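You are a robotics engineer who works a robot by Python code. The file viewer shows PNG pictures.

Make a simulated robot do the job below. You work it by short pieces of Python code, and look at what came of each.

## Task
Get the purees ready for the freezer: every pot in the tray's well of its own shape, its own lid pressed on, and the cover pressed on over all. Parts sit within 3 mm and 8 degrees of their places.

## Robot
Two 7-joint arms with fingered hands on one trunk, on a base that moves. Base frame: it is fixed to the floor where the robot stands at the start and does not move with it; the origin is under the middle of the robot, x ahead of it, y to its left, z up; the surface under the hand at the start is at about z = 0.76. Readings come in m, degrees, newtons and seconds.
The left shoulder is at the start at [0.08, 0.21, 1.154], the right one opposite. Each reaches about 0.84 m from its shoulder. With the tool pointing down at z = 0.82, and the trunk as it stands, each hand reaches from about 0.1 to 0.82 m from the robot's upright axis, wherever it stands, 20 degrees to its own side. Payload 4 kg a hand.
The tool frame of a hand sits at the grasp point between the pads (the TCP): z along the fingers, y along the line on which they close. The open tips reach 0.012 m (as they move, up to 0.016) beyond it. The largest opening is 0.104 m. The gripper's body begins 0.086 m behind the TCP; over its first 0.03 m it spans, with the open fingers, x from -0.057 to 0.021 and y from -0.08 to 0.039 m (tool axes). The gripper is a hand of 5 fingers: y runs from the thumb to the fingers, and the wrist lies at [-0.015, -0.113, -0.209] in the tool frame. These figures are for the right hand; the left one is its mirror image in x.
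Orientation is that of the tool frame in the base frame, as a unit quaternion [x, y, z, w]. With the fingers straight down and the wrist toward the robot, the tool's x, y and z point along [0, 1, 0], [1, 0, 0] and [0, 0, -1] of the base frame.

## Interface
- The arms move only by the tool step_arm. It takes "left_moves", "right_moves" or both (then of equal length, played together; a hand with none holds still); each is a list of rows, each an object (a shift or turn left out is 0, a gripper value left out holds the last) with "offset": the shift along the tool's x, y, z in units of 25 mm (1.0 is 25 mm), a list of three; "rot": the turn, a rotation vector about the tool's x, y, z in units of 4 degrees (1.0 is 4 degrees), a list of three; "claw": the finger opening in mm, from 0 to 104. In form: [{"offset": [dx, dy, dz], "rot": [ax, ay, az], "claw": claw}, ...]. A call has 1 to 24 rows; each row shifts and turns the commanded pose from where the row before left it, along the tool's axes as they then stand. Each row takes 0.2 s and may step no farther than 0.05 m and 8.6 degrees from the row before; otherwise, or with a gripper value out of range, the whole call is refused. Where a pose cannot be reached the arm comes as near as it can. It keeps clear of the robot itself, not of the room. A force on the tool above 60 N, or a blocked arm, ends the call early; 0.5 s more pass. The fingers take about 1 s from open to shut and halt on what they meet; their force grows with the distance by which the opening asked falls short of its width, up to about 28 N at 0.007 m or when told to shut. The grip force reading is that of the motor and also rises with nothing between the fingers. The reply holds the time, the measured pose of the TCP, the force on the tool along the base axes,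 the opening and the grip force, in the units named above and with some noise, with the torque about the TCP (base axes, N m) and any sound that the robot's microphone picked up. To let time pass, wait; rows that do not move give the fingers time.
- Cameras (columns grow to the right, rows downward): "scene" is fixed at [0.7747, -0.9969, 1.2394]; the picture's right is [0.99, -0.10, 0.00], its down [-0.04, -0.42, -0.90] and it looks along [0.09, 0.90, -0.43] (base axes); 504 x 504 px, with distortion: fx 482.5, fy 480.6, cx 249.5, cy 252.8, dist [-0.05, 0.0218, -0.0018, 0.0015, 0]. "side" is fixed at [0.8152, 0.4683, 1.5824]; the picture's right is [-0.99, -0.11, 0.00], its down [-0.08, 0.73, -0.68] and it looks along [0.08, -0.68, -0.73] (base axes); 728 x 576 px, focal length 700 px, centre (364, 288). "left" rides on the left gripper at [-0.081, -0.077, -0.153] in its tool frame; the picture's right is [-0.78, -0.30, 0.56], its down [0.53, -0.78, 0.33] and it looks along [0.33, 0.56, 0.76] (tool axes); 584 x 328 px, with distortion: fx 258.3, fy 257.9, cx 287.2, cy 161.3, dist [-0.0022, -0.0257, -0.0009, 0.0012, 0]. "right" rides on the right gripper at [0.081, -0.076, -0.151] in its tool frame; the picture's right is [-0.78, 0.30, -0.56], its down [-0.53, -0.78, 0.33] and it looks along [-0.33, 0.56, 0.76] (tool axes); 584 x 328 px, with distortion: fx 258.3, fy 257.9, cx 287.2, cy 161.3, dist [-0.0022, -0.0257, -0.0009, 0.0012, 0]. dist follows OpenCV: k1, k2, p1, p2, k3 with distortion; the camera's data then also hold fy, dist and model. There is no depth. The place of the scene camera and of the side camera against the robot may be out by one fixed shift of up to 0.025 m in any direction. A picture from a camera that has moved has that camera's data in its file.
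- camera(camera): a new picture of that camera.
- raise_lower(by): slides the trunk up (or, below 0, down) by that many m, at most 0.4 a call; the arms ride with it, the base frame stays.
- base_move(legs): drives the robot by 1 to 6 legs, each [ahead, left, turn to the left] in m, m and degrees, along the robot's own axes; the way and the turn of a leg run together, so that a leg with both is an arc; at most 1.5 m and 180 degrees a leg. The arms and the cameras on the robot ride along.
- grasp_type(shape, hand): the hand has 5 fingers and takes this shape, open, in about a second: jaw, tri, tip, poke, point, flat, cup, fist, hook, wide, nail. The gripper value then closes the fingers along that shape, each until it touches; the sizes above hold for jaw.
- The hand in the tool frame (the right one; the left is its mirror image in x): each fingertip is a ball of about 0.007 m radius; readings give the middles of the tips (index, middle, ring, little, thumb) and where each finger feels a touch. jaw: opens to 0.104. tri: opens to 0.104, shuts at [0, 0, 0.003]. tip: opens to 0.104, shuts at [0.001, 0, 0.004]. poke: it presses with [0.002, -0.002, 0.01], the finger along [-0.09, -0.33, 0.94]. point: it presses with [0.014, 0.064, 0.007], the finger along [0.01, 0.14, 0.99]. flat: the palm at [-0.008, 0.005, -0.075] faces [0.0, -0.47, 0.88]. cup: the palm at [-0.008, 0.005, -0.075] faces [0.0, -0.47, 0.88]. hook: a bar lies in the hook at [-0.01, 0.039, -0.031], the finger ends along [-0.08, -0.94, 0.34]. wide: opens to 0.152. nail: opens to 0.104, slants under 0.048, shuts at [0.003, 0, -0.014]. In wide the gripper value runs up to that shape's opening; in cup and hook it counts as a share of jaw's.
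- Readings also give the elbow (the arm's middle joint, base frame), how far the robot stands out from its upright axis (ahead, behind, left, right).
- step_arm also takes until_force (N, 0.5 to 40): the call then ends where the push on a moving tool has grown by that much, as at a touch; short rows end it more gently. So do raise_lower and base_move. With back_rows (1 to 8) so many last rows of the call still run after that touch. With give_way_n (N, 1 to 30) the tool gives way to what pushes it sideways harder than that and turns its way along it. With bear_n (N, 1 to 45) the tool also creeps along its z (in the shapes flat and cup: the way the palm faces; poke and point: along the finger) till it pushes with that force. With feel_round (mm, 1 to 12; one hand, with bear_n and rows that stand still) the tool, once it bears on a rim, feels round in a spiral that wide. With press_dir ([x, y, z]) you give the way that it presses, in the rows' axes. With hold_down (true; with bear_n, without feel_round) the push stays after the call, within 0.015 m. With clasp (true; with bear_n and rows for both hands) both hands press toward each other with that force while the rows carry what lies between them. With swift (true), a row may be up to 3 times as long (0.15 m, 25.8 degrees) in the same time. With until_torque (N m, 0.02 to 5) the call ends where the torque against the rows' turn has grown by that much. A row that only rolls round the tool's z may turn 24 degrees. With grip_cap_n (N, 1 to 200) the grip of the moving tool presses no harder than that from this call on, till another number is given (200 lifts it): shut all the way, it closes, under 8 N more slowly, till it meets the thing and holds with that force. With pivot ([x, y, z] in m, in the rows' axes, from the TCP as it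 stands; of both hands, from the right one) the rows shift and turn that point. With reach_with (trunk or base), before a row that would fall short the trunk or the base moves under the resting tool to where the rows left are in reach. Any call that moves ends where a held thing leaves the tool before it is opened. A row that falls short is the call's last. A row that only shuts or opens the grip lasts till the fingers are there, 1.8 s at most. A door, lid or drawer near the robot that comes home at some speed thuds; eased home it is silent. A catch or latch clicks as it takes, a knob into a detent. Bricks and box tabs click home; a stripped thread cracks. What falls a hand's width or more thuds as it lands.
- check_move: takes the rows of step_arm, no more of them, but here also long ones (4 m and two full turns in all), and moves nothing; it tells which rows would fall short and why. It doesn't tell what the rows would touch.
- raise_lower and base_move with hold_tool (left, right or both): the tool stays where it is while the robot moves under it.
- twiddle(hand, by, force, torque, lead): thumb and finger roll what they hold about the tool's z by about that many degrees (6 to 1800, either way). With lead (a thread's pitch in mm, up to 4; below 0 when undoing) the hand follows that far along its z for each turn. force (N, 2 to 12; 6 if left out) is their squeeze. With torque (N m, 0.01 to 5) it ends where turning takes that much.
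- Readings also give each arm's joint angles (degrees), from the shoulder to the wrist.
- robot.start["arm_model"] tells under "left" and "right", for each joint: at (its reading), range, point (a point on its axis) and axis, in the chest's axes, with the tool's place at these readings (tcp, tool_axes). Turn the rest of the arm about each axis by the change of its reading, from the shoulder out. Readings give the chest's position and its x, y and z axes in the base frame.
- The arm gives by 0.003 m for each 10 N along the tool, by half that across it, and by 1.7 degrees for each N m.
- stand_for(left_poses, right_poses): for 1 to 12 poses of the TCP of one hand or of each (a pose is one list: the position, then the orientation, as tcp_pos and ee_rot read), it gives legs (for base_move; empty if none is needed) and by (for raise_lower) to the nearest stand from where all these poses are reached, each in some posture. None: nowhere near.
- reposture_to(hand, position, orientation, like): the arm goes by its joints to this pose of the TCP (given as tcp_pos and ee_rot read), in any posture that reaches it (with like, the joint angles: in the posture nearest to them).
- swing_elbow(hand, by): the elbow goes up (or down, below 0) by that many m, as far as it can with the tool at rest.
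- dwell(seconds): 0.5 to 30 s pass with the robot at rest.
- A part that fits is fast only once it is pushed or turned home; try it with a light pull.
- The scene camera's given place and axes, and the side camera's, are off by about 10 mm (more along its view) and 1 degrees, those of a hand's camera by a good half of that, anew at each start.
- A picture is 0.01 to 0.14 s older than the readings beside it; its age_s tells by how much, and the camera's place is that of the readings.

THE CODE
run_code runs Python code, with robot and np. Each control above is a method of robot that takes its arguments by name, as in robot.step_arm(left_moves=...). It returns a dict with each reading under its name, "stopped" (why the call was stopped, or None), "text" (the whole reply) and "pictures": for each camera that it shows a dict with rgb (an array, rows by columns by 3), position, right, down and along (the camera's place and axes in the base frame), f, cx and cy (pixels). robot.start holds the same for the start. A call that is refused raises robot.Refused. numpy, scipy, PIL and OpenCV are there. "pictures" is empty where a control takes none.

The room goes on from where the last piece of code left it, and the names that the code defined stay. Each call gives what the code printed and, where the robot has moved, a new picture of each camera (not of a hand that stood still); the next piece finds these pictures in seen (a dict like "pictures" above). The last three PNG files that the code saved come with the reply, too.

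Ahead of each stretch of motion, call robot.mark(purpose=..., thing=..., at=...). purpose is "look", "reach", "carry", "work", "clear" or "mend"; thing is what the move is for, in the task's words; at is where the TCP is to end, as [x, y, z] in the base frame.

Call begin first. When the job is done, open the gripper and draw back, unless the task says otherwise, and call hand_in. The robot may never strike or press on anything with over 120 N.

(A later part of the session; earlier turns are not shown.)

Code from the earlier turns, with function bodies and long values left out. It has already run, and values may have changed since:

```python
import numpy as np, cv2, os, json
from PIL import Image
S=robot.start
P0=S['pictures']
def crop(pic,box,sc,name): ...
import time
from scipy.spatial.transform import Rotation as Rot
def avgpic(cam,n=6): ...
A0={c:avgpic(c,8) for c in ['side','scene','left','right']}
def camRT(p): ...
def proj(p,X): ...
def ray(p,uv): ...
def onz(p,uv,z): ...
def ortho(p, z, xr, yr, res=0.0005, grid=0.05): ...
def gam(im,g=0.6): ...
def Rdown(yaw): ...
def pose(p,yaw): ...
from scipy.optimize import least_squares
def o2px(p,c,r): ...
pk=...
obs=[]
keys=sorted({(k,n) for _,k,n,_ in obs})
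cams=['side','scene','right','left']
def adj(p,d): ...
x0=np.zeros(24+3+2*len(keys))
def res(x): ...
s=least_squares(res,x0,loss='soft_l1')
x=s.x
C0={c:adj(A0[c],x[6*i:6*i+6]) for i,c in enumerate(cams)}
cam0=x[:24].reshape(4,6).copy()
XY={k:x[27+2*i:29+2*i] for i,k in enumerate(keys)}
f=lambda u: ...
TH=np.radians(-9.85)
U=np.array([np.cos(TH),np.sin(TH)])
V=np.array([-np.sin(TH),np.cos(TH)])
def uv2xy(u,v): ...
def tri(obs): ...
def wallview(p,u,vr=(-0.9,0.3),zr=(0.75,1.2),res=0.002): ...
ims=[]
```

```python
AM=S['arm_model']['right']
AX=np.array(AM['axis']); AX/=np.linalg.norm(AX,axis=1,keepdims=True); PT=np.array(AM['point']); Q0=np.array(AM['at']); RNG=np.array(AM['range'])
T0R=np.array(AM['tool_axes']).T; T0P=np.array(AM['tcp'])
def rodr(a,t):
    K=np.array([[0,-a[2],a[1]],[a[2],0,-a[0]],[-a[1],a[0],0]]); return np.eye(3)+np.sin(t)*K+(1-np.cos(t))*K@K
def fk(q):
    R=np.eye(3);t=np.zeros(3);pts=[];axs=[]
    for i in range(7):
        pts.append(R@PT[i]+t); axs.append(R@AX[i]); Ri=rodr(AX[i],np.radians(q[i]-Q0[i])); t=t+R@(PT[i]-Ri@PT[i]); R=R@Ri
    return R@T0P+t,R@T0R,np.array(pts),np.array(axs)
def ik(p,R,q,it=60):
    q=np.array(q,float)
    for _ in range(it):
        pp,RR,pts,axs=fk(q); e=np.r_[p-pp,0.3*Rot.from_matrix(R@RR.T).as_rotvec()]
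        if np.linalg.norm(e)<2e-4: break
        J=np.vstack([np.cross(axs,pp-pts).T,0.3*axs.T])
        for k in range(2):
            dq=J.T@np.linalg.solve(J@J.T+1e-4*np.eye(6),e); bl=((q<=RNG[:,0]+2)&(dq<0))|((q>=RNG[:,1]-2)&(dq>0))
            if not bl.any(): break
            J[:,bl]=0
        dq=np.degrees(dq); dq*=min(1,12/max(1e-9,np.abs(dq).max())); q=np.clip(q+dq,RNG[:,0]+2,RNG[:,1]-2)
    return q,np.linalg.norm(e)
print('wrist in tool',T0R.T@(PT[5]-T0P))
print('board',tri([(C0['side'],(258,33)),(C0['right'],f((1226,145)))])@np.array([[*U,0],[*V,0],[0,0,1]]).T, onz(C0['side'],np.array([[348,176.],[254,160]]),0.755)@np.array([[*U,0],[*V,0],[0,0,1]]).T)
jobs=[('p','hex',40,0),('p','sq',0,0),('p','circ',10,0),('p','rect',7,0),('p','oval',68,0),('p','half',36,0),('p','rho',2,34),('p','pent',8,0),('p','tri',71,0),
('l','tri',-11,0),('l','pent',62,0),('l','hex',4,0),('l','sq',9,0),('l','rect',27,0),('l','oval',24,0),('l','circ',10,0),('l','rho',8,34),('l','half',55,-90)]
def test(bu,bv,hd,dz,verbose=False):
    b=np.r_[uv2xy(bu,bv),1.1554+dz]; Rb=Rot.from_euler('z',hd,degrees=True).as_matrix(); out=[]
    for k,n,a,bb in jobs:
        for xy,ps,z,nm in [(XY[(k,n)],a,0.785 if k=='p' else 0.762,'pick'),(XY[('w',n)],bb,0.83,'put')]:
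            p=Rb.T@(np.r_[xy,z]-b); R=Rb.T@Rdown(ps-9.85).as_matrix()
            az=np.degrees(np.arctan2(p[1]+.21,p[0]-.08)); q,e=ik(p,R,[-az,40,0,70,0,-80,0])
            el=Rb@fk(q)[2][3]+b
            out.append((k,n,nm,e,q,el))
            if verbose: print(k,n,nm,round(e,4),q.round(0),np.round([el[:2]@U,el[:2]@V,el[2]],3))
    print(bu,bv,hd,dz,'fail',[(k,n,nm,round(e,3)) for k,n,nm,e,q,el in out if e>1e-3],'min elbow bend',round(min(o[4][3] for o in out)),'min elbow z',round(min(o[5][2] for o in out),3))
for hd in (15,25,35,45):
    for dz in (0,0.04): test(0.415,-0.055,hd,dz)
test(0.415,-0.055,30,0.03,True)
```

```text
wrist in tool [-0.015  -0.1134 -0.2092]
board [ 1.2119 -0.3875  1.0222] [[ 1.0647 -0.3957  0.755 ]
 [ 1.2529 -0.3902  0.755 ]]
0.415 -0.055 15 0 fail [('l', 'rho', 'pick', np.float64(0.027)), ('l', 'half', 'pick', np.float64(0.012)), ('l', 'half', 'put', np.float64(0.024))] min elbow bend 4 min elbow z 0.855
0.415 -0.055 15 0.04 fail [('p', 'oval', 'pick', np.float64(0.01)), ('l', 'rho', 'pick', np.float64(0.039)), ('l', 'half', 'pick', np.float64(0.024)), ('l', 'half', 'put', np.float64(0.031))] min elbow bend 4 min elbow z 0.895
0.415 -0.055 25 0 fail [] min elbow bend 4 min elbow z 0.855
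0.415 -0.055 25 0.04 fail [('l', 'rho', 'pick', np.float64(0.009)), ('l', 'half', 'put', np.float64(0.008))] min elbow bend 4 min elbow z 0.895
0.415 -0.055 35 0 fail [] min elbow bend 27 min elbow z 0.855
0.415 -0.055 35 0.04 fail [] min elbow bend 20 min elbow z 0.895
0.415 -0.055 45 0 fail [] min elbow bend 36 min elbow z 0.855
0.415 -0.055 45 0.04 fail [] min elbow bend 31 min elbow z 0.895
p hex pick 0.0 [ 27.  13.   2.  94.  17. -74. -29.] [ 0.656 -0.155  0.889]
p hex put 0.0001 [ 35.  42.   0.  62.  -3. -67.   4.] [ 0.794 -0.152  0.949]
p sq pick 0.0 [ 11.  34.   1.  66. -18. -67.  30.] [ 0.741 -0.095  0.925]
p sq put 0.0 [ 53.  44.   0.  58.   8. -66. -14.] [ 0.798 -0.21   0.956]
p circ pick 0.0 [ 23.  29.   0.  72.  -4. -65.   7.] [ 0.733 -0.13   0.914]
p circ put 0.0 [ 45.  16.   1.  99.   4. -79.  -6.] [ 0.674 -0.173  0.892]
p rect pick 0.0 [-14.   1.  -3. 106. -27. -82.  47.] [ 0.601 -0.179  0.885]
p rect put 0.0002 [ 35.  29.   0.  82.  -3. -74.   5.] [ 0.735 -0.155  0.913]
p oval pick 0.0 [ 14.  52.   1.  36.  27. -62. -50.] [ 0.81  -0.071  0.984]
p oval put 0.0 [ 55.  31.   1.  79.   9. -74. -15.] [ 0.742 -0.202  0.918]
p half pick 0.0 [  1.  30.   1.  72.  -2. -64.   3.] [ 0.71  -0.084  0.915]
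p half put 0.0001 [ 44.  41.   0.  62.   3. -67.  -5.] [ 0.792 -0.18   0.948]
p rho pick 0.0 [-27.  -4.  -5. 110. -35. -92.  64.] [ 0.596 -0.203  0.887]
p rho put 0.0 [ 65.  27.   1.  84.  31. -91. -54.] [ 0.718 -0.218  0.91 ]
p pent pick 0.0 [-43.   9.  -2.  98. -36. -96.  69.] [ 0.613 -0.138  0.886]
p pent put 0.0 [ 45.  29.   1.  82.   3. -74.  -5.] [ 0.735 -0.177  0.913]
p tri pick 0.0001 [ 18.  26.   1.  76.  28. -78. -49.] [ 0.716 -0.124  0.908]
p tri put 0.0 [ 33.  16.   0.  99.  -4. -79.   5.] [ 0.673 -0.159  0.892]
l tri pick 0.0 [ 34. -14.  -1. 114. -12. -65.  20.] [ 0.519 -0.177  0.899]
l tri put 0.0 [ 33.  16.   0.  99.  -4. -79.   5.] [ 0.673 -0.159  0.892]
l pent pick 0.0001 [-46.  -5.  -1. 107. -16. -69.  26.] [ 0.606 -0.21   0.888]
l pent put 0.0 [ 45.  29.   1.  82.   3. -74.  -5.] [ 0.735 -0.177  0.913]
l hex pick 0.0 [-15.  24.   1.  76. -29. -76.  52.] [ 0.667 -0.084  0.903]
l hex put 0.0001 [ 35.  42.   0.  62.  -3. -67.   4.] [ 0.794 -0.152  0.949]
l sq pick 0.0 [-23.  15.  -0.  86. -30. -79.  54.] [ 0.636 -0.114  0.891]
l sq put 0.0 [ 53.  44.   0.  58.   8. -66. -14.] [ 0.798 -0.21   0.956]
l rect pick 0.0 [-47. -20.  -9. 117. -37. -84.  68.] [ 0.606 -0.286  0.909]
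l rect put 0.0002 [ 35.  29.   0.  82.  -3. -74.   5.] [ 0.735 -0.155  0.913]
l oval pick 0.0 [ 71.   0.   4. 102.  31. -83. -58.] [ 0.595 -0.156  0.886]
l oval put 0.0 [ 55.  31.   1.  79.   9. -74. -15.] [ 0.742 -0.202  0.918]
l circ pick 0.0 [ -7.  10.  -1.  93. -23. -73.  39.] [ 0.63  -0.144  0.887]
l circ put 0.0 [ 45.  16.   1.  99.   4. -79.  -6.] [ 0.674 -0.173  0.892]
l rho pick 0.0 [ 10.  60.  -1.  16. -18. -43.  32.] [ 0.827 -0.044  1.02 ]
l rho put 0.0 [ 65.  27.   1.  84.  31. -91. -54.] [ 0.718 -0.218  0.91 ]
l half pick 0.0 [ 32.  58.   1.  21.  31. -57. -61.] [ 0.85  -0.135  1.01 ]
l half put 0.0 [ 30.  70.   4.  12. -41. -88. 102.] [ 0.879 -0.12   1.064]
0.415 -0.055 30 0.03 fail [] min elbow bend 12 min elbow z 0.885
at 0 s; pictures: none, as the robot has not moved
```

```python
LOG=[]; last={'r':S}
def rec(r,tag=''):
    last['r']=r; LOG.append((tag,{k:v for k,v in r.items() if k!='pictures'})); return r
def show(r,keys=('stopped','t','right_tcp_pos','right_ee_rot','right_force','right_torque','right_gripper_width','right_gripper_force','right_fingertips','right_joint angles','right_elbow')):
    print({k:(np.round(r[k],4).tolist() if isinstance(r.get(k),(list,np.ndarray)) else r.get(k)) for k in keys})
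B=uv2xy(0.415,-0.055); 
robot.mark(purpose='reach',thing='pots on the table',at=[0.95,0.04,1.02])
r=rec(robot.raise_lower(by=0.04))
D=uv2xy(0.315,-0.055); th=np.radians(40); c,s_=np.cos(-th/2),np.sin(-th/2); leg=np.array([[c,-s_],[s_,c]])@D/(np.sin(th/2)/(th/2))
r=rec(robot.base_move(legs=[[float(leg[0]),float(leg[1]),40.0]]))
print(D,leg); print(r['text'])
```

```text
[ 0.3009 -0.1081] [ 0.2509 -0.2087]
t: 4.0
left_tcp_pos: [0.5805, 0.3839, 1.0479]
left_ee_rot: [0.425, 0.905, -0.002, -0.001]
left_force: [0.4, -0.7, 0.1]
left_torque: [-0.02, 0.03, 0.03]
left_gripper_width: 0.1034
left_gripper_force: 0.0
left_shape: jaw
left_fingertips: [[-0.007, 0.0581, 0.0033], [0.0114, 0.0591, 0.0042], [0.028, 0.0599, 0.0007], [0.0439, 0.0565, -0.0181], [-0.0001, -0.0584, 0.0018]]
left_joint angles: [1.9, 49.1, -0.6, 103.4, 1.4, -115.4, -0.4]
left_elbow: [0.3889, 0.2451, 0.9828]
right_tcp_pos: [0.8555, 0.0568, 1.0166]
right_ee_rot: [0.424, 0.906, -0.001, 0.0]
right_force: [0.1, 0.4, -0.2]
right_torque: [0.0, 0.03, -0.03]
right_gripper_width: 0.1037
right_gripper_force: 0.1
right_shape: jaw
right_fingertips: [[0.0067, 0.0589, 0.0031], [-0.011, 0.0594, 0.0036], [-0.0279, 0.0588, 0.0002], [-0.0423, 0.0568, -0.0189], [0.0, -0.0597, 0.0024]]
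right_joint angles: [1.7, 43.8, 4.4, 103.8, 0.6, -110.5, -5.4]
right_elbow: [0.6477, -0.1004, 0.9641]
trunk travel left (down, up): [-0.569, 0.271]
robot x, y, heading: [0.3017, -0.1125, 39.9]
stands out: [0.609, 0.27, 0.277, 0.288]
chest position: [0.3048, -0.109, 1.1936]
chest axes: [[0.7686, 0.6397, -0.0027], [-0.6397, 0.7686, 0.0001], [0.0021, 0.0017, 1.0]]
at 4 s; pictures: scene, right, left, side
```

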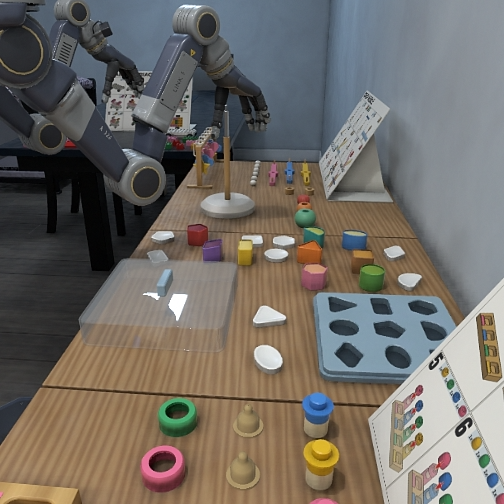

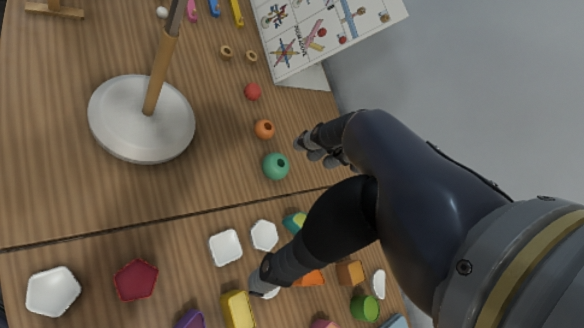

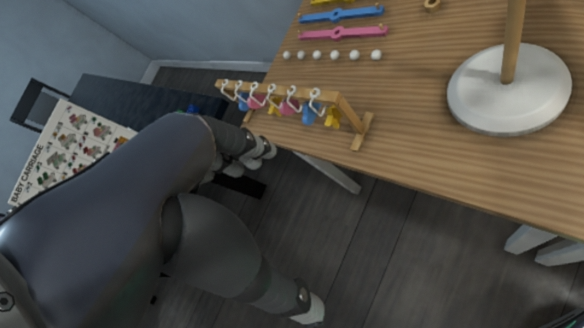

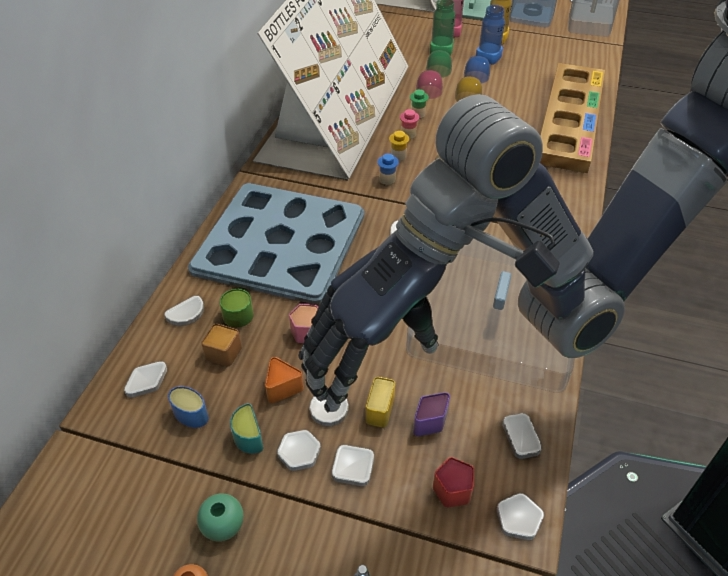

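```python
def avgpic(cam,n=4):
    ims=[];ps=[]
    for i in range(n):
        p=robot.camera(camera=cam)['pictures'][cam]; ims.append(p['rgb'].astype(np.float32)); ps.append([p[k] for k in ('position','right','down','along')])
    p=dict(p); p['f32']=np.mean(ims,0); p['rgb']=np.clip(p['f32']+.5,0,255).astype(np.uint8); ps=np.array(ps)
    p['position'],p['right'],p['down'],p['along']=ps.mean(0); p['sd']=ps.std(0); p['cam']=cam; p['read']=LOG[-1][1] if LOG else S
    return p
A1={c:avgpic(c,4) for c in ['right','left','side','scene']}
print(A1['right']['sd'])
x_,y_,h_=r['robot x, y, heading']; d=B-np.array([x_,y_]); c,s_=np.cos(np.radians(-h_)),np.sin(np.radians(-h_)); leg=np.array([[c,-s_],[s_,c]])@d
r=rec(robot.base_move(legs=[[float(leg[0]),float(leg[1]),0.0]]))
print(r['stopped'],r['robot x, y, heading'])
r=rec(robot.grasp_type(shape='tri',hand='right')); print(r['text'])
A2={c:avgpic(c,4) for c in ['right','left','side','scene']}
crop(gam(A2['right']['rgb'],0.7),(0,0,584,328),2.5,'a.png')
crop(gam(A2['scene']['rgb'],0.7),(150,0,400,200),5,'b.png')
```

```text
[[0. 0. 0.]
 [0. 0. 0.]
 [0. 0. 0.]
 [0. 0. 0.]]
None [0.4033, -0.1235, 39.7]
t: 6.6
left_tcp_pos: [0.6793, 0.3744, 1.0483]
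left_ee_rot: [0.425, 0.905, -0.002, -0.001]
left_force: [0.8, 0.1, -0.5]
left_torque: [0.02, 0.0, -0.02]
left_gripper_width: 0.1034
left_gripper_force: 0.0
left_shape: jaw
left_fingertips: [[-0.007, 0.0581, 0.0033], [0.0114, 0.0591, 0.0042], [0.028, 0.0599, 0.0007], [0.0439, 0.0565, -0.0181], [-0.0001, -0.0584, 0.0018]]
left_joint angles: [1.9, 49.1, -0.6, 103.4, 1.4, -115.4, -0.4]
left_elbow: [0.4847, 0.2296, 0.9838]
right_tcp_pos: [0.9535, 0.0457, 1.0144]
right_ee_rot: [0.424, 0.906, -0.001, 0.0]
right_force: [0.2, -0.5, 0.7]
right_torque: [-0.02, -0.02, 0.0]
right_gripper_width: 0.1018
right_gripper_force: 0.2
right_shape: tri
right_fingertips: [[0.0087, 0.0578, 0.0029], [-0.0091, 0.0591, 0.0036], [-0.025, -0.0076, -0.0505], [-0.0363, -0.0085, -0.0566], [0.0006, -0.0602, 0.0019]]
right_joint angles: [1.7, 43.7, 4.4, 103.7, 0.5, -110.5, -5.4]
right_elbow: [0.7478, -0.1126, 0.965]
trunk travel left (down, up): [-0.569, 0.271]
robot x, y, heading: [0.4031, -0.1235, 39.7]
stands out: [0.609, 0.27, 0.277, 0.288]
chest position: [0.4045, -0.1201, 1.1939]
chest axes: [[0.7686, 0.6398, -0.0029], [-0.6398, 0.7686, 0.0001], [0.0022, 0.0018, 1.0]]
at 7 s; pictures: scene, right, left, side, a.png, b.png
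```

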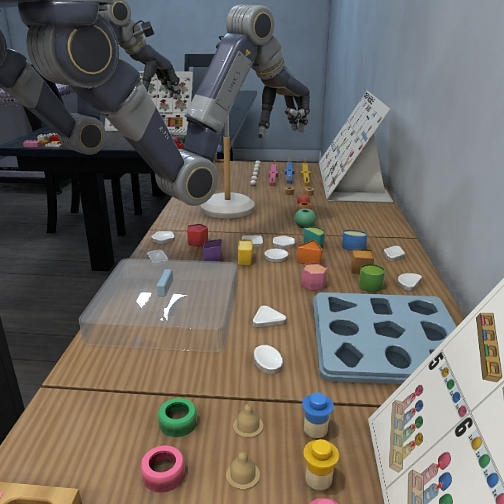

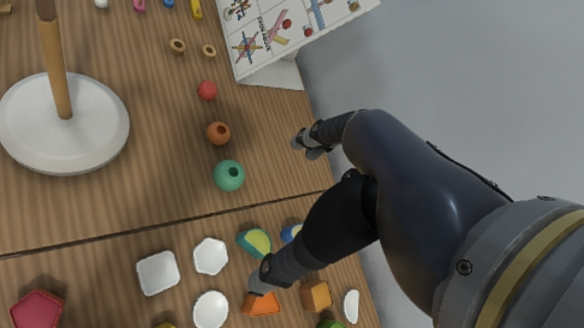

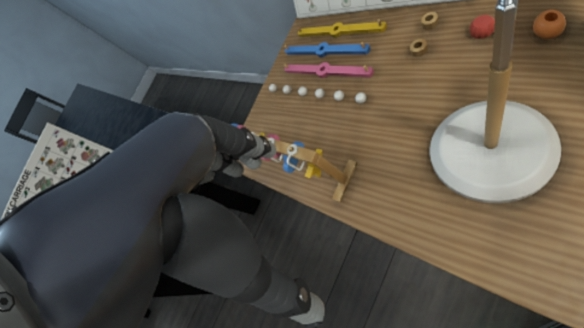

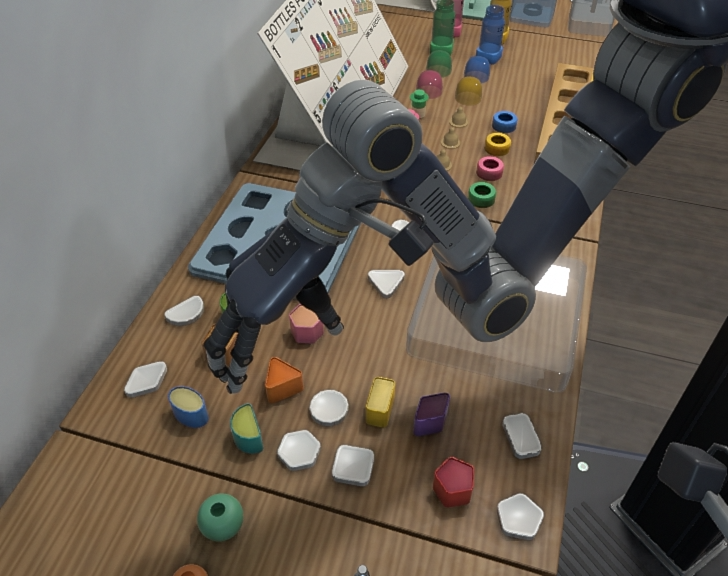

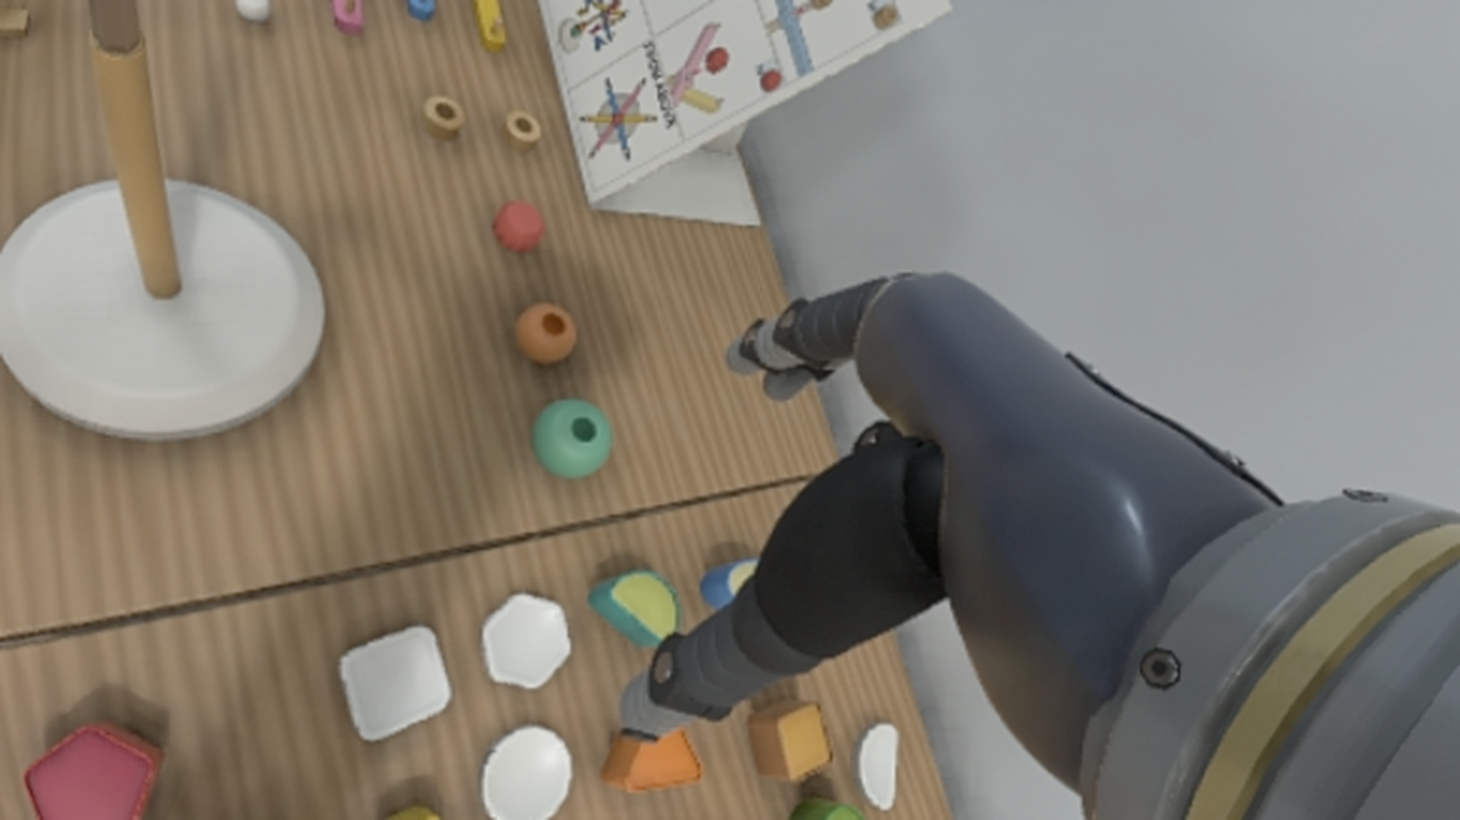

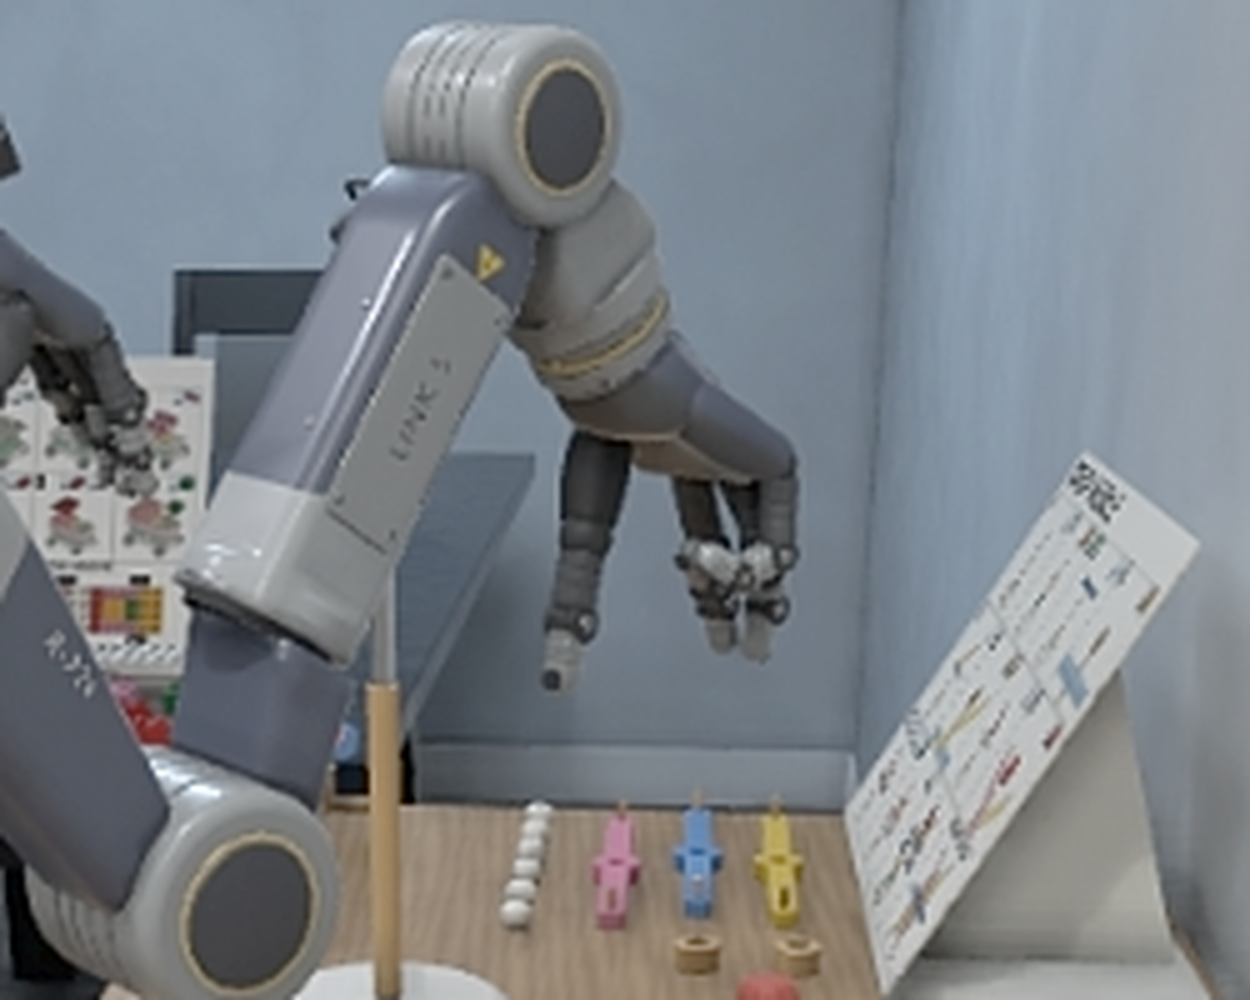

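```python
a=robot.camera(camera='side')['pictures']['side']['rgb'].astype(float); b=robot.camera(camera='side')['pictures']['side']['rgb'].astype(float); print('frame noise',np.std(a-b))
def mosaic(items,name,cols=3,size=500):
    tiles=[]
    for im,(cx,cy),h in items:
        t=Image.fromarray(im).crop((int(cx-h),int(cy-h),int(cx+h),int(cy+h))).resize((size,size),Image.BICUBIC); tiles.append(np.array(t))
    while len(tiles)%cols: tiles.append(np.zeros_like(tiles[0]))
    Image.fromarray(np.vstack([np.hstack(tiles[i:i+cols]) for i in range(0,len(tiles),cols)])).save(name)
mosaic([(A0['right']['rgb'],(70,38),32),(A0['right']['rgb'],(143,89),32),(A1['right']['rgb'],(52,291),36),(A0['scene']['rgb'],(268,316),24),(A0['scene']['rgb'],(268,358),24),(gam(A1['right']['rgb']),(135,280),32)],'a.png')
```

```text
frame noise 1.0837923627841102
at 7 s; pictures: a.png
```

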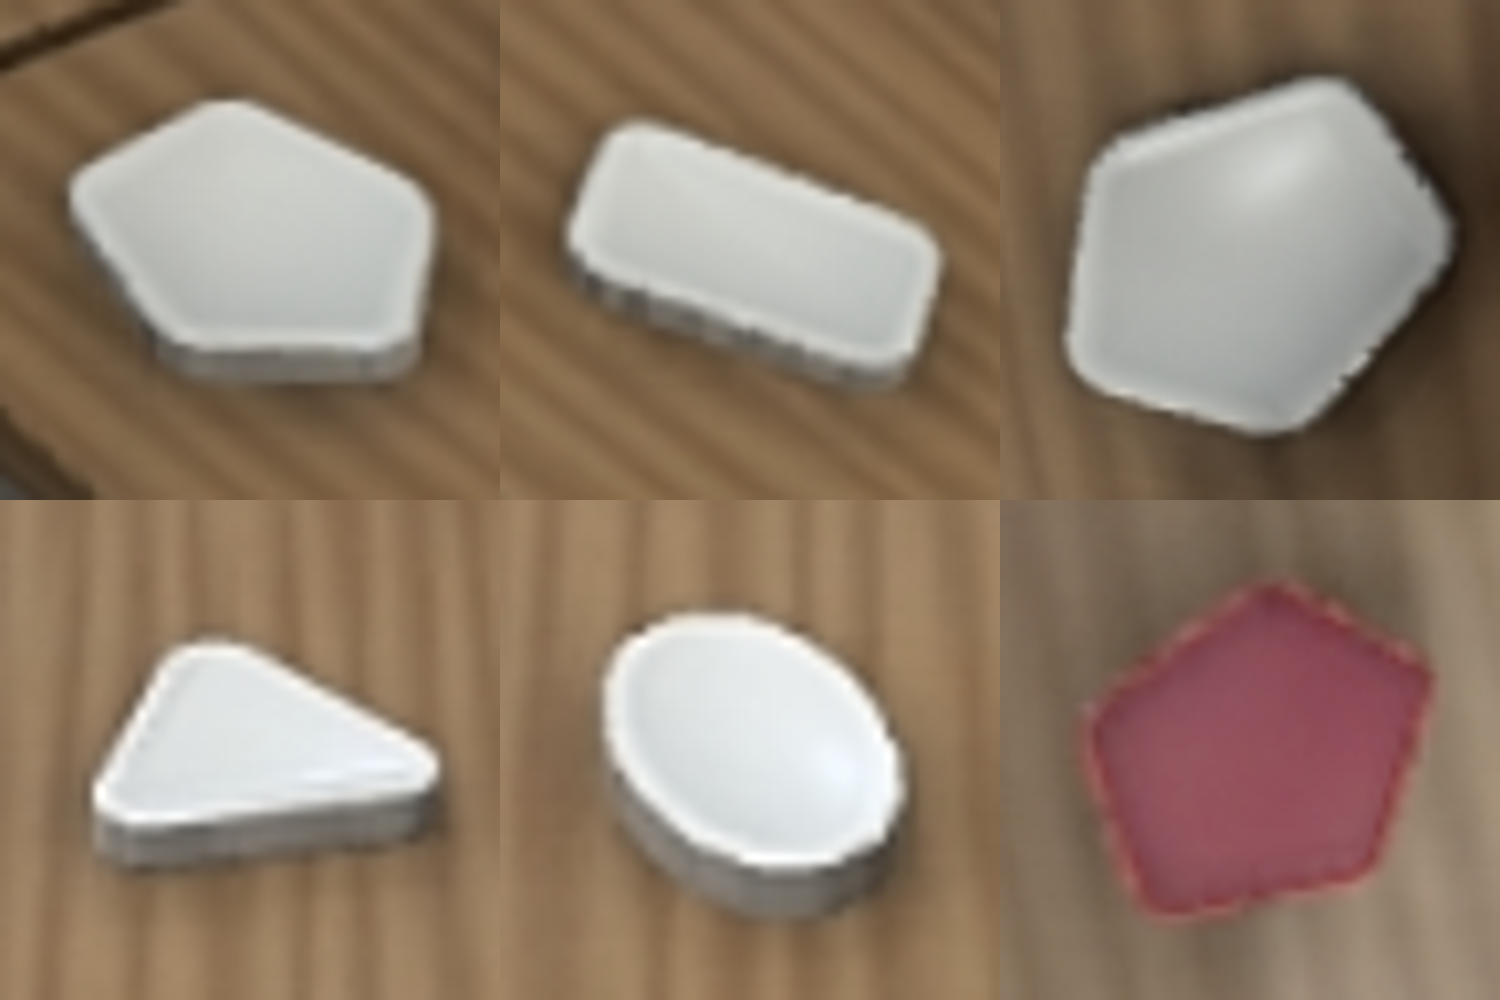

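```python
src=r'''
import numpy as np, cv2
from scipy.ndimage import map_coordinates, gaussian_filter1d
from scipy.spatial.transform import Rotation as Rot
PAR={}; PRI={}
def setp(k,v,sig=None,mean=None):
    PAR[k]=np.atleast_1d(np.array(v,float)); PRI[k]=(PAR[k].copy() if mean is None else np.atleast_1d(np.array(mean,float)), np.broadcast_to(np.array(1e3 if sig is None else sig,float),PAR[k].shape).copy())
def rv(w):
    t=np.sqrt(w@w)
    return np.eye(3) if t<1e-12 else rodr(w/t,t)
def rz(t): c,s=np.cos(t),np.sin(t); return np.array([[c,-s,0],[s,c,0],[0,0,1.]])
_oc={}
def polyout(C,r,ne,nc=3):
    P=[];N=[];n=len(C); E=np.roll(C,-1,0)-C; an=np.arctan2(-E[:,0],E[:,1]); t=(np.arange(ne)+.5)/ne; tc=(np.arange(nc)+.5)/nc
    for i in range(n):
        P.append(C[i]+t[:,None]*E[i]); N.append(np.full(ne,an[i])); d=(an[(i+1)%n]-an[i])%(2*np.pi)
        P.append(np.repeat(C[(i+1)%n][None],nc,0)); N.append(an[i]+d*tc)
    P=np.vstack(P);N=np.concatenate(N);N=np.stack([np.cos(N),np.sin(N)],1); return P+r*N,N
def outline(kind,d,r):
    key=(kind,d.tobytes(),r)
    if key in _oc: return _oc[key]
    if len(_oc)>5000: _oc.clear()
    if kind in('circ','oval'):
        a,b=d[0],d[-1]; t=np.arange(64)/64*2*np.pi; P=np.stack([a*np.cos(t),b*np.sin(t)],1); N=np.stack([b*np.cos(t),a*np.sin(t)],1); N/=np.linalg.norm(N,axis=1,keepdims=True); o=P,N
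    elif kind in('tri','pent','hex'):
        n={'tri':3,'pent':5,'hex':6}[kind]; t=np.pi+np.pi/n+np.arange(n)*2*np.pi/n; o=polyout((d[0]-r)/np.cos(np.pi/n)*np.stack([np.cos(t),np.sin(t)],1),r,54//n)
    elif kind in('sq','rect'):
        a,b=d[0]-r,d[-1]-r; o=polyout(np.array([[a,-b],[a,b],[-a,b],[-a,-b]]),r,13)
    elif kind in('tray','cover'):
        a=d[0]-d[1]; o=polyout(np.array([[a,-a],[a,a],[-a,a],[-a,-a]]),d[1],30,6)
    elif kind=='rho':
        a,b=d[0]-r,d[1]-r; o=polyout(np.array([[a,0],[0,b],[-a,0],[0,-b]]),r,13)
    elif kind=='half':   # d: half depth, arc radius
        h,R=d[0],d[1]; cx=h-R; Rc=R-r; al=np.arccos(np.clip((-h+r-cx)/Rc,-1,1)); t=((np.arange(36)+.5)/36*2-1)*al; tc=(np.arange(4)+.5)/4; w=Rc*np.sin(al)
        P=np.vstack([np.stack([cx+Rc*np.cos(t),Rc*np.sin(t)],1),np.repeat([[-h+r,w]],4,0),np.stack([np.full(18,-h+r),w*(1-2*(np.arange(18)+.5)/18)],1),np.repeat([[-h+r,-w]],4,0)])
        an=np.r_[t,al+(np.pi-al)*tc,np.full(18,np.pi),np.pi+(np.pi-al)*tc]; N=np.stack([np.cos(an),np.sin(an)],1); o=P+r*N,N
    _oc[key]=o; return o
CELL=dict(tri=(-1,1),circ=(-1,0),rho=(-1,-1),rect=(0,1),pent=(0,0),oval=(0,-1),hex=(1,1),half=(1,0),sq=(1,-1))
def shape(cls,kind):
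    if cls=='t': return outline('tray',PAR['d_tray'],0.)
    if cls=='c': return outline('cover',PAR['d_cover'],0.)
    P,N=outline(kind,PAR['d_'+kind],float(PAR['rc'][0]))
    return (P,N) if cls=='p' else (P+PAR['off_'+cls][0]*N,N)
def toolof(v):
    R,c=camRT(v['pic']); Rt=R.T@CAMR; pt=c-Rt@CAMP
    j=PAR[v['jit']]; return rv(j[3:])@Rt,pt+j[:3]
def viewcam(v):
    if 'RT' not in v: v['RT']=camRT(v['pic'])
    R,c=v['RT']
    if v.get('jit'):
        j=PAR[v['jit']]; pt=c-R.T@CAMR@CAMP; Rj=rv(j[3:]); c=pt+j[:3]+Rj@(c-pt); R=R@Rj.T
    d=PAR['cam_'+v['cam']]; c=c+d[:3]@R; R=rv(d[3:])@R
    if v.get('base'):
        b=PAR[v['base']]; o=np.r_[v['bxy'],0]; Rb=rz(b[2]); c=o+np.r_[b[:2],0]+Rb@(c-o); R=R@Rb.T
    return R,c
def pj(v,RC,X):
    R,c=RC; p=v['pic']; Y=(X-c)@R.T; x=Y[...,0]/Y[...,2]; y=Y[...,1]/Y[...,2]; d=p.get('dist')
    if d is not None:
        k1,k2,p1,p2,k3=d; r2=x*x+y*y; r2=np.minimum(r2,2.2); rad=1+k1*r2+k2*r2*r2
        x,y=x*rad+2*p1*x*y+p2*(r2+2*x*x), y*rad+p1*(r2+2*y*y)+2*p2*x*y
    pp=PAR['pp']
    return np.stack([p['f']*x+p['cx']+pp[0],p.get('fy',p['f'])*y+p['cy']+pp[1]],-1)
def wellpose(kind,pk):
    t=PAR[pk]; R=rz(t[2]); o=np.array(CELL[kind])*PAR['pitch'][0]+PAR['wo_'+kind]
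    return R,np.r_[t[:2],0]+R@np.r_[o,0]
def objpose(cls,kind,st,v=None):
    # returns R, origin (middle of the top face), height, parameters it depends on.  st=(where,param)
    w,pk=st; h=PAR['h_'+cls][0] if cls in 'pltc' else 0.0; zt=PAR['ztab'][0]; dep=[pk,'ztab']
    if cls=='w':
        R,o=wellpose(kind,pk); o[2]=zt+PAR['h_t'][0]; return R,o,0.,dep+['pitch','wo_'+kind,'h_t']
    dep.append('h_'+cls); q=PAR[pk]
    if w=='table': return rz(q[2]),np.array([q[0],q[1],zt+h]),h,dep
    if w=='well': return rz(q[2]),np.array([q[0],q[1],zt+PAR['floor'][0]+h]),h+PAR['floor'][0]-PAR['h_t'][0],dep+['floor']
    if w=='free': return rv(np.r_[q[4:6],0])@rz(q[2]),np.array([q[0],q[1],q[3]]),h,dep
    if w=='hand':
        Rt,pt=toolof(v['hv']); return Rt@DOWN0.T@rv(np.r_[q[4:6],0])@rz(q[2]),pt+Rt@DOWN0.T@np.array([q[0],q[1],q[3]]),h,dep+[v['hv']['jit']]
DOWN0=np.array([[0,1,0],[1,0,0],[0,0,-1.]]).T
def pts3(cls,kind,st,v,idx,lev):
    P,N=shape(cls,kind); R,o,h,_=objpose(cls,kind,st,v)
    return o+np.c_[P[idx],-lev*h]@R.T
def handcaps(rd):
    tips=np.array(rd['right_fingertips']); C=[]
    for i,m in enumerate([(0.011,0.018,-0.082),(-0.009,0.02,-0.083),(-0.028,0.016,-0.087),(-0.046,0.01,-0.093)]):
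        m=np.array(m); t=tips[i]
        if t[2]<-0.035: mid=np.array([t[0],0.022,-0.043])
        else:
            L=np.linalg.norm(t-m); mid=m+0.55*(t-m)+np.array([0,1,-0.2])*0.6*np.sqrt(max(0.1**2-L*L,1e-4))/2
        C+=[(m,mid,0.012,0.011),(mid,t,0.011,0.008)]
    C.append((np.array([0.006,-0.05,-0.115]),tips[4],0.022,0.0085)); return C
PALM=np.array([[340,150],[345,118],[360,106],[384,106],[430,136],[512,196],[560,193],[584,200],[584,328],[428,328],[420,310],[385,275],[372,240],[330,262],[300,250],[302,215],[318,188],[340,172]])
def occmask(v):
    H,W=v['pic']['rgb'].shape[:2]; M=np.zeros((H,W),np.uint8); RC=viewcam(v); rd=v['pic'].get('read')
    if v['cam']=='left': cv2.fillPoly(M,[np.array([[0,220],[170,105],[285,135],[250,215],[330,300],[330,328],[0,328]])],1); return M
    if rd is None or 'right_tcp_pos' not in rd: rd=S
    Rt=Rot.from_quat(rd['right_ee_rot']).as_matrix(); pt=np.array(rd['right_tcp_pos'])
    if v['cam']=='right': Rt,pt=toolof(v); cv2.fillPoly(M,[PALM],1)
    C=[(pt+Rt@a,pt+Rt@b,r1,r2) for a,b,r1,r2 in handcaps(rd)]
    if v['cam']!='right':
        wr=pt+Rt@[-0.015,-0.113,-0.209]; el=np.array(rd['right_elbow']); sh=np.array(rd['chest position'])+np.array(rd['chest axes']).T@[0.0767,-0.21,0]
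        C+=[(wr,pt+Rt@[-0.015,-0.005,-0.09],0.055,0.042),(wr,el,0.06,0.065),(el,sh,0.065,0.065),(pt+Rt@[0.085,-0.08,-0.16],pt+Rt@[0,-0.08,-0.16],0.03,0.02)]
    for a,b,r1,r2 in C:
        for t in np.linspace(0,1,14):
            X=a+t*(b-a); z=(X-RC[1])@RC[0][2]
            if z<0.03: continue
            u=pj(v,RC,X); cv2.circle(M,(int(u[0]),int(u[1])),int((r1+t*(r2-r1))*v['pic']['f']/z+2.5),1,-1)
    if v['cam']=='scene': cv2.fillPoly(M,[np.array([[504,272],[364,418],[380,504],[504,504]])],1)
    return M
def samples(v,key,RC):
    cls,kind=key; st=v['objs'][key]; P,N=shape(cls,kind); R,o,h,_=objpose(cls,kind,st,v); n=len(P); c=RC[1]
    Nw=np.c_[N,np.zeros(n)]@R.T; top=o+np.c_[P,np.zeros(n)]@R.T; d=c-top; d/=np.linalg.norm(d,axis=1,keepdims=True); fc=(Nw*d).sum(1)
    idx=[np.arange(n)];lev=[np.zeros(n)];typ=[np.where(fc>0,1,0) if cls!='w' else np.zeros(n,int)]
    if cls in 'plc':
        if st[0]!='well':
            k=np.where(fc>0.12)[0]; idx.append(k); lev.append(np.ones(len(k))); typ.append(np.full(len(k),2))
        ut=pj(v,RC,top); ub=pj(v,RC,top-h*R[:,2]); ax=(ub-ut).mean(0); L=np.linalg.norm(ax)
        if L>8:
            m=int(min(12,L/2.5)); e=np.linalg.norm(np.cross(R[:,2],c-o)); s=((top-c)/np.linalg.norm(np.cross(top-c,R[:,2]),axis=1,keepdims=True))@np.cross(R[:,2],c-o)
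            for k in (s.argmax(),s.argmin()): idx.append(np.full(m,k)); lev.append(np.linspace(0.2,0.8,m)); typ.append(np.full(m,3))
    idx,lev,typ=map(np.concatenate,(idx,lev,typ)); X=top[idx]-(lev*h)[:,None]*R[:,2]
    T=np.where((typ==3)[:,None],R[:,2],np.cross(R[:,2],Nw[idx])); u=pj(v,RC,X); t=pj(v,RC,X+1e-4*T)-u; t/=np.linalg.norm(t,axis=1,keepdims=True)+1e-12
    nn=np.c_[t[:,1],-t[:,0]]; nn*=np.sign(((pj(v,RC,X+1e-4*Nw[idx])-u)*nn).sum(1))[:,None]
    return idx,lev,typ,X,u,nn
def hull(v,key,RC):
    n=len(shape(*key)[0]); i=np.r_[np.arange(n),np.arange(n)]; X=pts3(*key,v['objs'][key],v,i,np.r_[np.zeros(n),np.ones(n)])
    if ((X-RC[1])@RC[0][2]).min()<0.03: return None,0
    return cv2.convexHull(pj(v,RC,X).astype(np.float32))[:,0],np.linalg.norm(X.mean(0)-RC[1])
def measure(v,w=2.0,only=None):
    RC=viewcam(v); im=v['pic'].get('f32'); im=v['pic']['rgb'].astype(np.float32) if im is None else im; H,W=im.shape[:2]; M=occmask(v)
    hs={k:hull(v,k,RC) for k in v['objs'] if k[0] in 'pl'}; hm={}
    for k,(hh,d) in hs.items():
        if hh is not None and hh[:,0].max()>0 and hh[:,0].min()<W and hh[:,1].max()>0 and hh[:,1].min()<H:
            m=np.zeros((H,W),np.uint8); cv2.fillConvexPoly(m,np.round(hh).astype(np.int32),1); hm[k]=cv2.dilate(m,np.ones((5,5),np.uint8))
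    v.setdefault('blk',{}); s=np.arange(-w-1.5,w+1.51,0.25)
    for key in v['objs']:
        if only is not None and key not in only: continue
        v['blk'].pop(key,None)
        if key in v.get('skip',()): continue
        R,o,h,_=objpose(*key,v['objs'][key],v); Y=RC[0]@(o-RC[1])
        if Y[2]<0.05 or (key[0] not in 'tc' and np.hypot(Y[0],Y[1])/Y[2]>1.5): continue
        idx,lev,typ,X,u,nn=samples(v,key,RC); ok=(u[:,0]>4)&(u[:,0]<W-5)&(u[:,1]>4)&(u[:,1]<H-5); Y=(X-RC[1])@RC[0].T; ok&=(Y[:,2]>0.04)&(np.hypot(Y[:,0],Y[:,1])<1.4*Y[:,2])
        ui=np.clip(np.round(u).astype(int),0,[W-1,H-1]); ok&=M[ui[:,1],ui[:,0]]==0
        for k,m in hm.items():
            if k!=key and (key[0] in 'wt' or (k[0]=='l' and key==('p',k[1]) and np.linalg.norm(objpose(*k,v['objs'][k],v)[1][:2]-o[:2])<0.02) or hs[k][1]<hs.get(key,(0,9))[1]): ok&=m[ui[:,1],ui[:,0]]==0
        if key[0]=='t': ok&=typ==1
        if ok.sum()<6: continue
        idx,lev,typ,u,nn=idx[ok],lev[ok],typ[ok],u[ok],nn[ok]; tt=np.c_[-nn[:,1],nn[:,0]]; prof=0
        for a in (-0.6,0,0.6):
            q=u[:,None]+s[None,:,None]*nn[:,None]+a*tt[:,None]; prof=prof+cv2.remap(im,q[...,0].astype(np.float32),q[...,1].astype(np.float32),cv2.INTER_CUBIC,borderMode=cv2.BORDER_REPLICATE)/3
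        g=gaussian_filter1d(prof,2.2,axis=1,order=1)*4; lum=g.mean(-1); chr_=np.linalg.norm(g-lum[...,None],axis=-1)
        if key[0]=='w': sc=np.maximum(lum,0)
        elif key[0]=='t': sc=np.maximum(-lum,0)
        elif key[0]=='l': sc=np.where((typ<=1)[:,None],np.maximum(-lum,0),np.hypot(lum,2*chr_))
        elif key[0]=='c': sc=np.hypot(lum,2*chr_)*4
        else: sc=np.hypot(lum,2*chr_)
        pkm=np.zeros_like(sc,bool); pkm[:,1:-1]=(sc[:,1:-1]>=sc[:,:-2])&(sc[:,1:-1]>sc[:,2:]); pkm&=np.abs(s)<=w
        k=np.argmax(pkm*sc*np.exp(-0.5*(s/w)**2),1); ar=np.arange(len(k)); k=np.clip(k,1,len(s)-2); a,b,c=sc[ar,k-1],sc[ar,k],sc[ar,k+1]
        off=s[k]+0.25*np.clip(0.5*(a-c)/np.minimum(a-2*b+c,-1e-9),-1,1); good=pkm[ar,k]&(b>5)
        wt=np.clip(b/25,0.3,1); 
        if key[0]=='l': wt*=np.where(typ<=1,1,0.35)
        if key[0]=='p': wt*=np.where(typ==1,0.4,0.8)
        sp=np.minimum(np.linalg.norm(np.roll(u,1,0)-u,axis=1),np.linalg.norm(np.roll(u,-1,0)-u,axis=1)); wt*=np.sqrt(np.clip(sp/2.5,0.1,1))
        if good.sum()>=6: v['blk'][key]=dict(idx=idx[good],lev=lev[good],typ=typ[good],nn=nn[good],tg=(u+off[:,None]*nn)[good],wt=wt[good])
def bres(v,key):
    b=v['blk'][key]; u=pj(v,viewcam(v),pts3(*key,v['objs'][key],v,b['idx'],b['lev']))
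    return ((u-b['tg'])*b['nn']).sum(1)+PAR['b_%s_%s'%(v['cam'],key[0])][b['typ']]
def bdeps(v,key):
    d=objpose(*key,v['objs'][key],v)[3]+['cam_'+v['cam'],'b_%s_%s'%(v['cam'],key[0]),'pp']+[v[k] for k in('jit','base') if v.get(k)]
    d+=['d_tray'] if key[0]=='t' else ['d_cover'] if key[0]=='c' else ['d_'+key[1],'rc']+([] if key[0]=='p' else ['off_'+key[0]])
    return list(dict.fromkeys(d))
def solve(views,free=None,it=2,sig=0.45,only=None):
    bl=[(v,k) for v in views for k in v['blk'] if only is None or k in only]
    dp=[[d for d in bdeps(v,k) if free is None or (free(d) if callable(free) else d in free)] for v,k in bl]
    names=sorted({d for x in dp for d in x}); pos={};n=0
    for k in names: pos[k]=np.arange(n,n+len(PAR[k])); n+=len(PAR[k])
    for _ in range(it):
        Hs=np.zeros((n,n));g=np.zeros(n)
        for (v,k),ds in zip(bl,dp):
            if not ds: continue
            r0=bres(v,k); w=v['blk'][k]['wt']/sig/np.sqrt(1+(r0/0.5)**2); J=[]
            for d in ds:
                for i in range(len(PAR[d])):
                    o=PAR[d][i]; PAR[d][i]=o+1e-6; J.append((bres(v,k)-r0)/1e-6); PAR[d][i]=o
            J=np.array(J).T*w[:,None]; ii=np.concatenate([pos[d] for d in ds]); Hs[np.ix_(ii,ii)]+=J.T@J; g[ii]+=J.T@(r0*w)
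        for k in names: m,s=PRI[k]; Hs[pos[k],pos[k]]+=1/s**2; g[pos[k]]+=(PAR[k]-m)/s**2
        dx=-np.linalg.solve(Hs,g)
        for k in names: PAR[k]+=dx[pos[k]]
    sd=np.sqrt(np.diag(np.linalg.inv(Hs))); return {k:sd[pos[k]] for k in names}
def overlay(v,name=None,box=None,sc=3,g=0.75,mask=False):
    im=gam(v['pic']['rgb'],g); H,W=im.shape[:2]; box=box or (0,0,W,H); box=[int(b) for b in box]
    if mask: im=im.copy(); m=occmask(v)>0; im[m]=im[m]*0.7+np.array([70,0,0])
    o=np.array(Image.fromarray(im).crop(box).resize((int((box[2]-box[0])*sc),int((box[3]-box[1])*sc)),Image.BICUBIC)); RC=viewcam(v)
    f=lambda u:np.round(((u-box[:2]+.5)*sc-.5)*16).astype(int)
    for key in v['objs']:
        R,oo,h,_=objpose(*key,v['objs'][key],v); Y=RC[0]@(oo-RC[1])
        if Y[2]<0.05 or np.hypot(Y[0],Y[1])/Y[2]>1.5: continue
        for u in f(samples(v,key,RC)[4]): cv2.circle(o,(int(u[0]),int(u[1])),16,(0,255,255),-1,cv2.LINE_AA,4)
        if key in v.get('blk',{}):
            for u in f(v['blk'][key]['tg']): cv2.circle(o,(int(u[0]),int(u[1])),12,(255,0,0),-1,cv2.LINE_AA,4)
    if name: Image.fromarray(o).save(name)
    return o
'''
open('fit.py','w').write(src); exec(src)
# camera in the tool frame, from the start readings
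def cam_in_tool(p,rd):
    R,c=camRT(p); Rt=Rot.from_quat(rd['right_ee_rot']).as_matrix(); return R@Rt,Rt.T@(c-np.array(rd['right_tcp_pos']))
cs=[cam_in_tool(P0['right'],S),cam_in_tool(A1['right'],A1['right']['read']),cam_in_tool(A2['right'],A2['right']['read'])]
for a in cs: print(a[0].ravel(),a[1])
CAMR=Rot.from_matrix([a[0] for a in cs]).mean().as_matrix(); CAMP=np.mean([a[1] for a in cs],0)
mm=1e-3; dg=np.pi/180
for i,c in enumerate(cams):
    setp('cam_'+c,cam0[i],[.02]*3+[.015]*3 if i<2 else [.005]*3+[.008]*3,np.zeros(6))
    for k in 'wtlpc': setp('b_%s_%s'%(c,k),np.zeros(4),0.12)
setp('pp',[-0.0,-0.0],1e-3)
for k,d in dict(circ=[22.5],oval=[16.5,26.5],tri=[14.5],pent=[20],hex=[21.5],sq=[20.5],rect=[14,26.5],rho=[19,29],half=[16.5,26.5]).items(): setp('d_'+k,np.array(d)*mm,3*mm)
setp('rc',3*mm,1*mm); setp('off_w',1*mm,1*mm); setp('off_l',3.5*mm,2*mm); setp('d_tray',[0.1135,0.014],5*mm); setp('d_cover',[0.12,0.02],5*mm)
setp('ztab',0.755,0.02); setp('h_p',0.0395,0.005); setp('h_l',0.0114,0.004); setp('h_t',0.0187,0.005); setp('h_c',0.045,0.01); setp('floor',0.004,0.004); setp('pitch',0.072,2*mm)
for k in CELL: setp('wo_'+k,[0,0],[3*mm if k in('tri','pent','half') else 0.1*mm,0.1*mm])
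setp('tray0',[1.0717,-0.378,-9.5*dg])
yaw0={'p':dict(tri=61,pent=-1.5,hex=30,sq=-9.5,circ=0,rect=-3,oval=58,half=26,rho=-41.5),'l':dict(tri=-21,pent=-19.4,hex=-6,sq=-1,rect=17.5,oval=14,half=135,rho=-36,circ=0)}
STATE={('t','tray'):('table','tray0')}
for k in CELL:
    STATE[('w',k)]=('table','tray0')
    for c in 'pl': setp('%s_%s_0'%(c,k),np.r_[XY[(c,k)],yaw0[c][k]*dg],[1,1,1e-3 if k=='circ' else 1]); STATE[(c,k)]=('table','%s_%s_0'%(c,k))
VIEWS=[]
def addview(pic,cam,base=None):
    v=dict(pic=pic,cam=cam,objs=dict(STATE),blk={},id=len(VIEWS))
    if cam in('right','left'):
        v['jit']='jit%d'%v['id']; setp(v['jit'],np.zeros(6),[0.5*mm]*3+[0.1*dg]*3)
        if base: v['base']=base; v['bxy']=np.array(pic['read'].get('robot x, y, heading',[0,0,0])[:2])
    VIEWS.append(v); return v
setp('base0',[0,0,0],[2*mm,2*mm,0.2*dg]); setp('base1',[0,0,0],[2*mm,2*mm,0.2*dg])
for c in cams: addview(A0[c],c,'base0')
addview(A1['right'],'right','base1'); addview(A2['right'],'right')
overlay(VIEWS[0],'a.png',(110,170,560,550),3); overlay(VIEWS[4],'b.png',None,2.5,mask=True); overlay(VIEWS[5],'c.png',None,2.5,mask=True)
```

```text
[-0.7736  0.2963 -0.5601 -0.5366 -0.7764  0.3304 -0.337   0.5562  0.7596] [ 0.0807 -0.075  -0.1499]
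[-0.7765  0.2963 -0.5561 -0.5345 -0.7771  0.3323 -0.3337  0.5552  0.7618] [ 0.0793 -0.0752 -0.1499]
[-0.7778  0.2951 -0.5549 -0.5334 -0.777   0.3343 -0.3325  0.556   0.7618] [ 0.0803 -0.0747 -0.1522]
at 7 s; pictures: a.png, b.png, c.png
```

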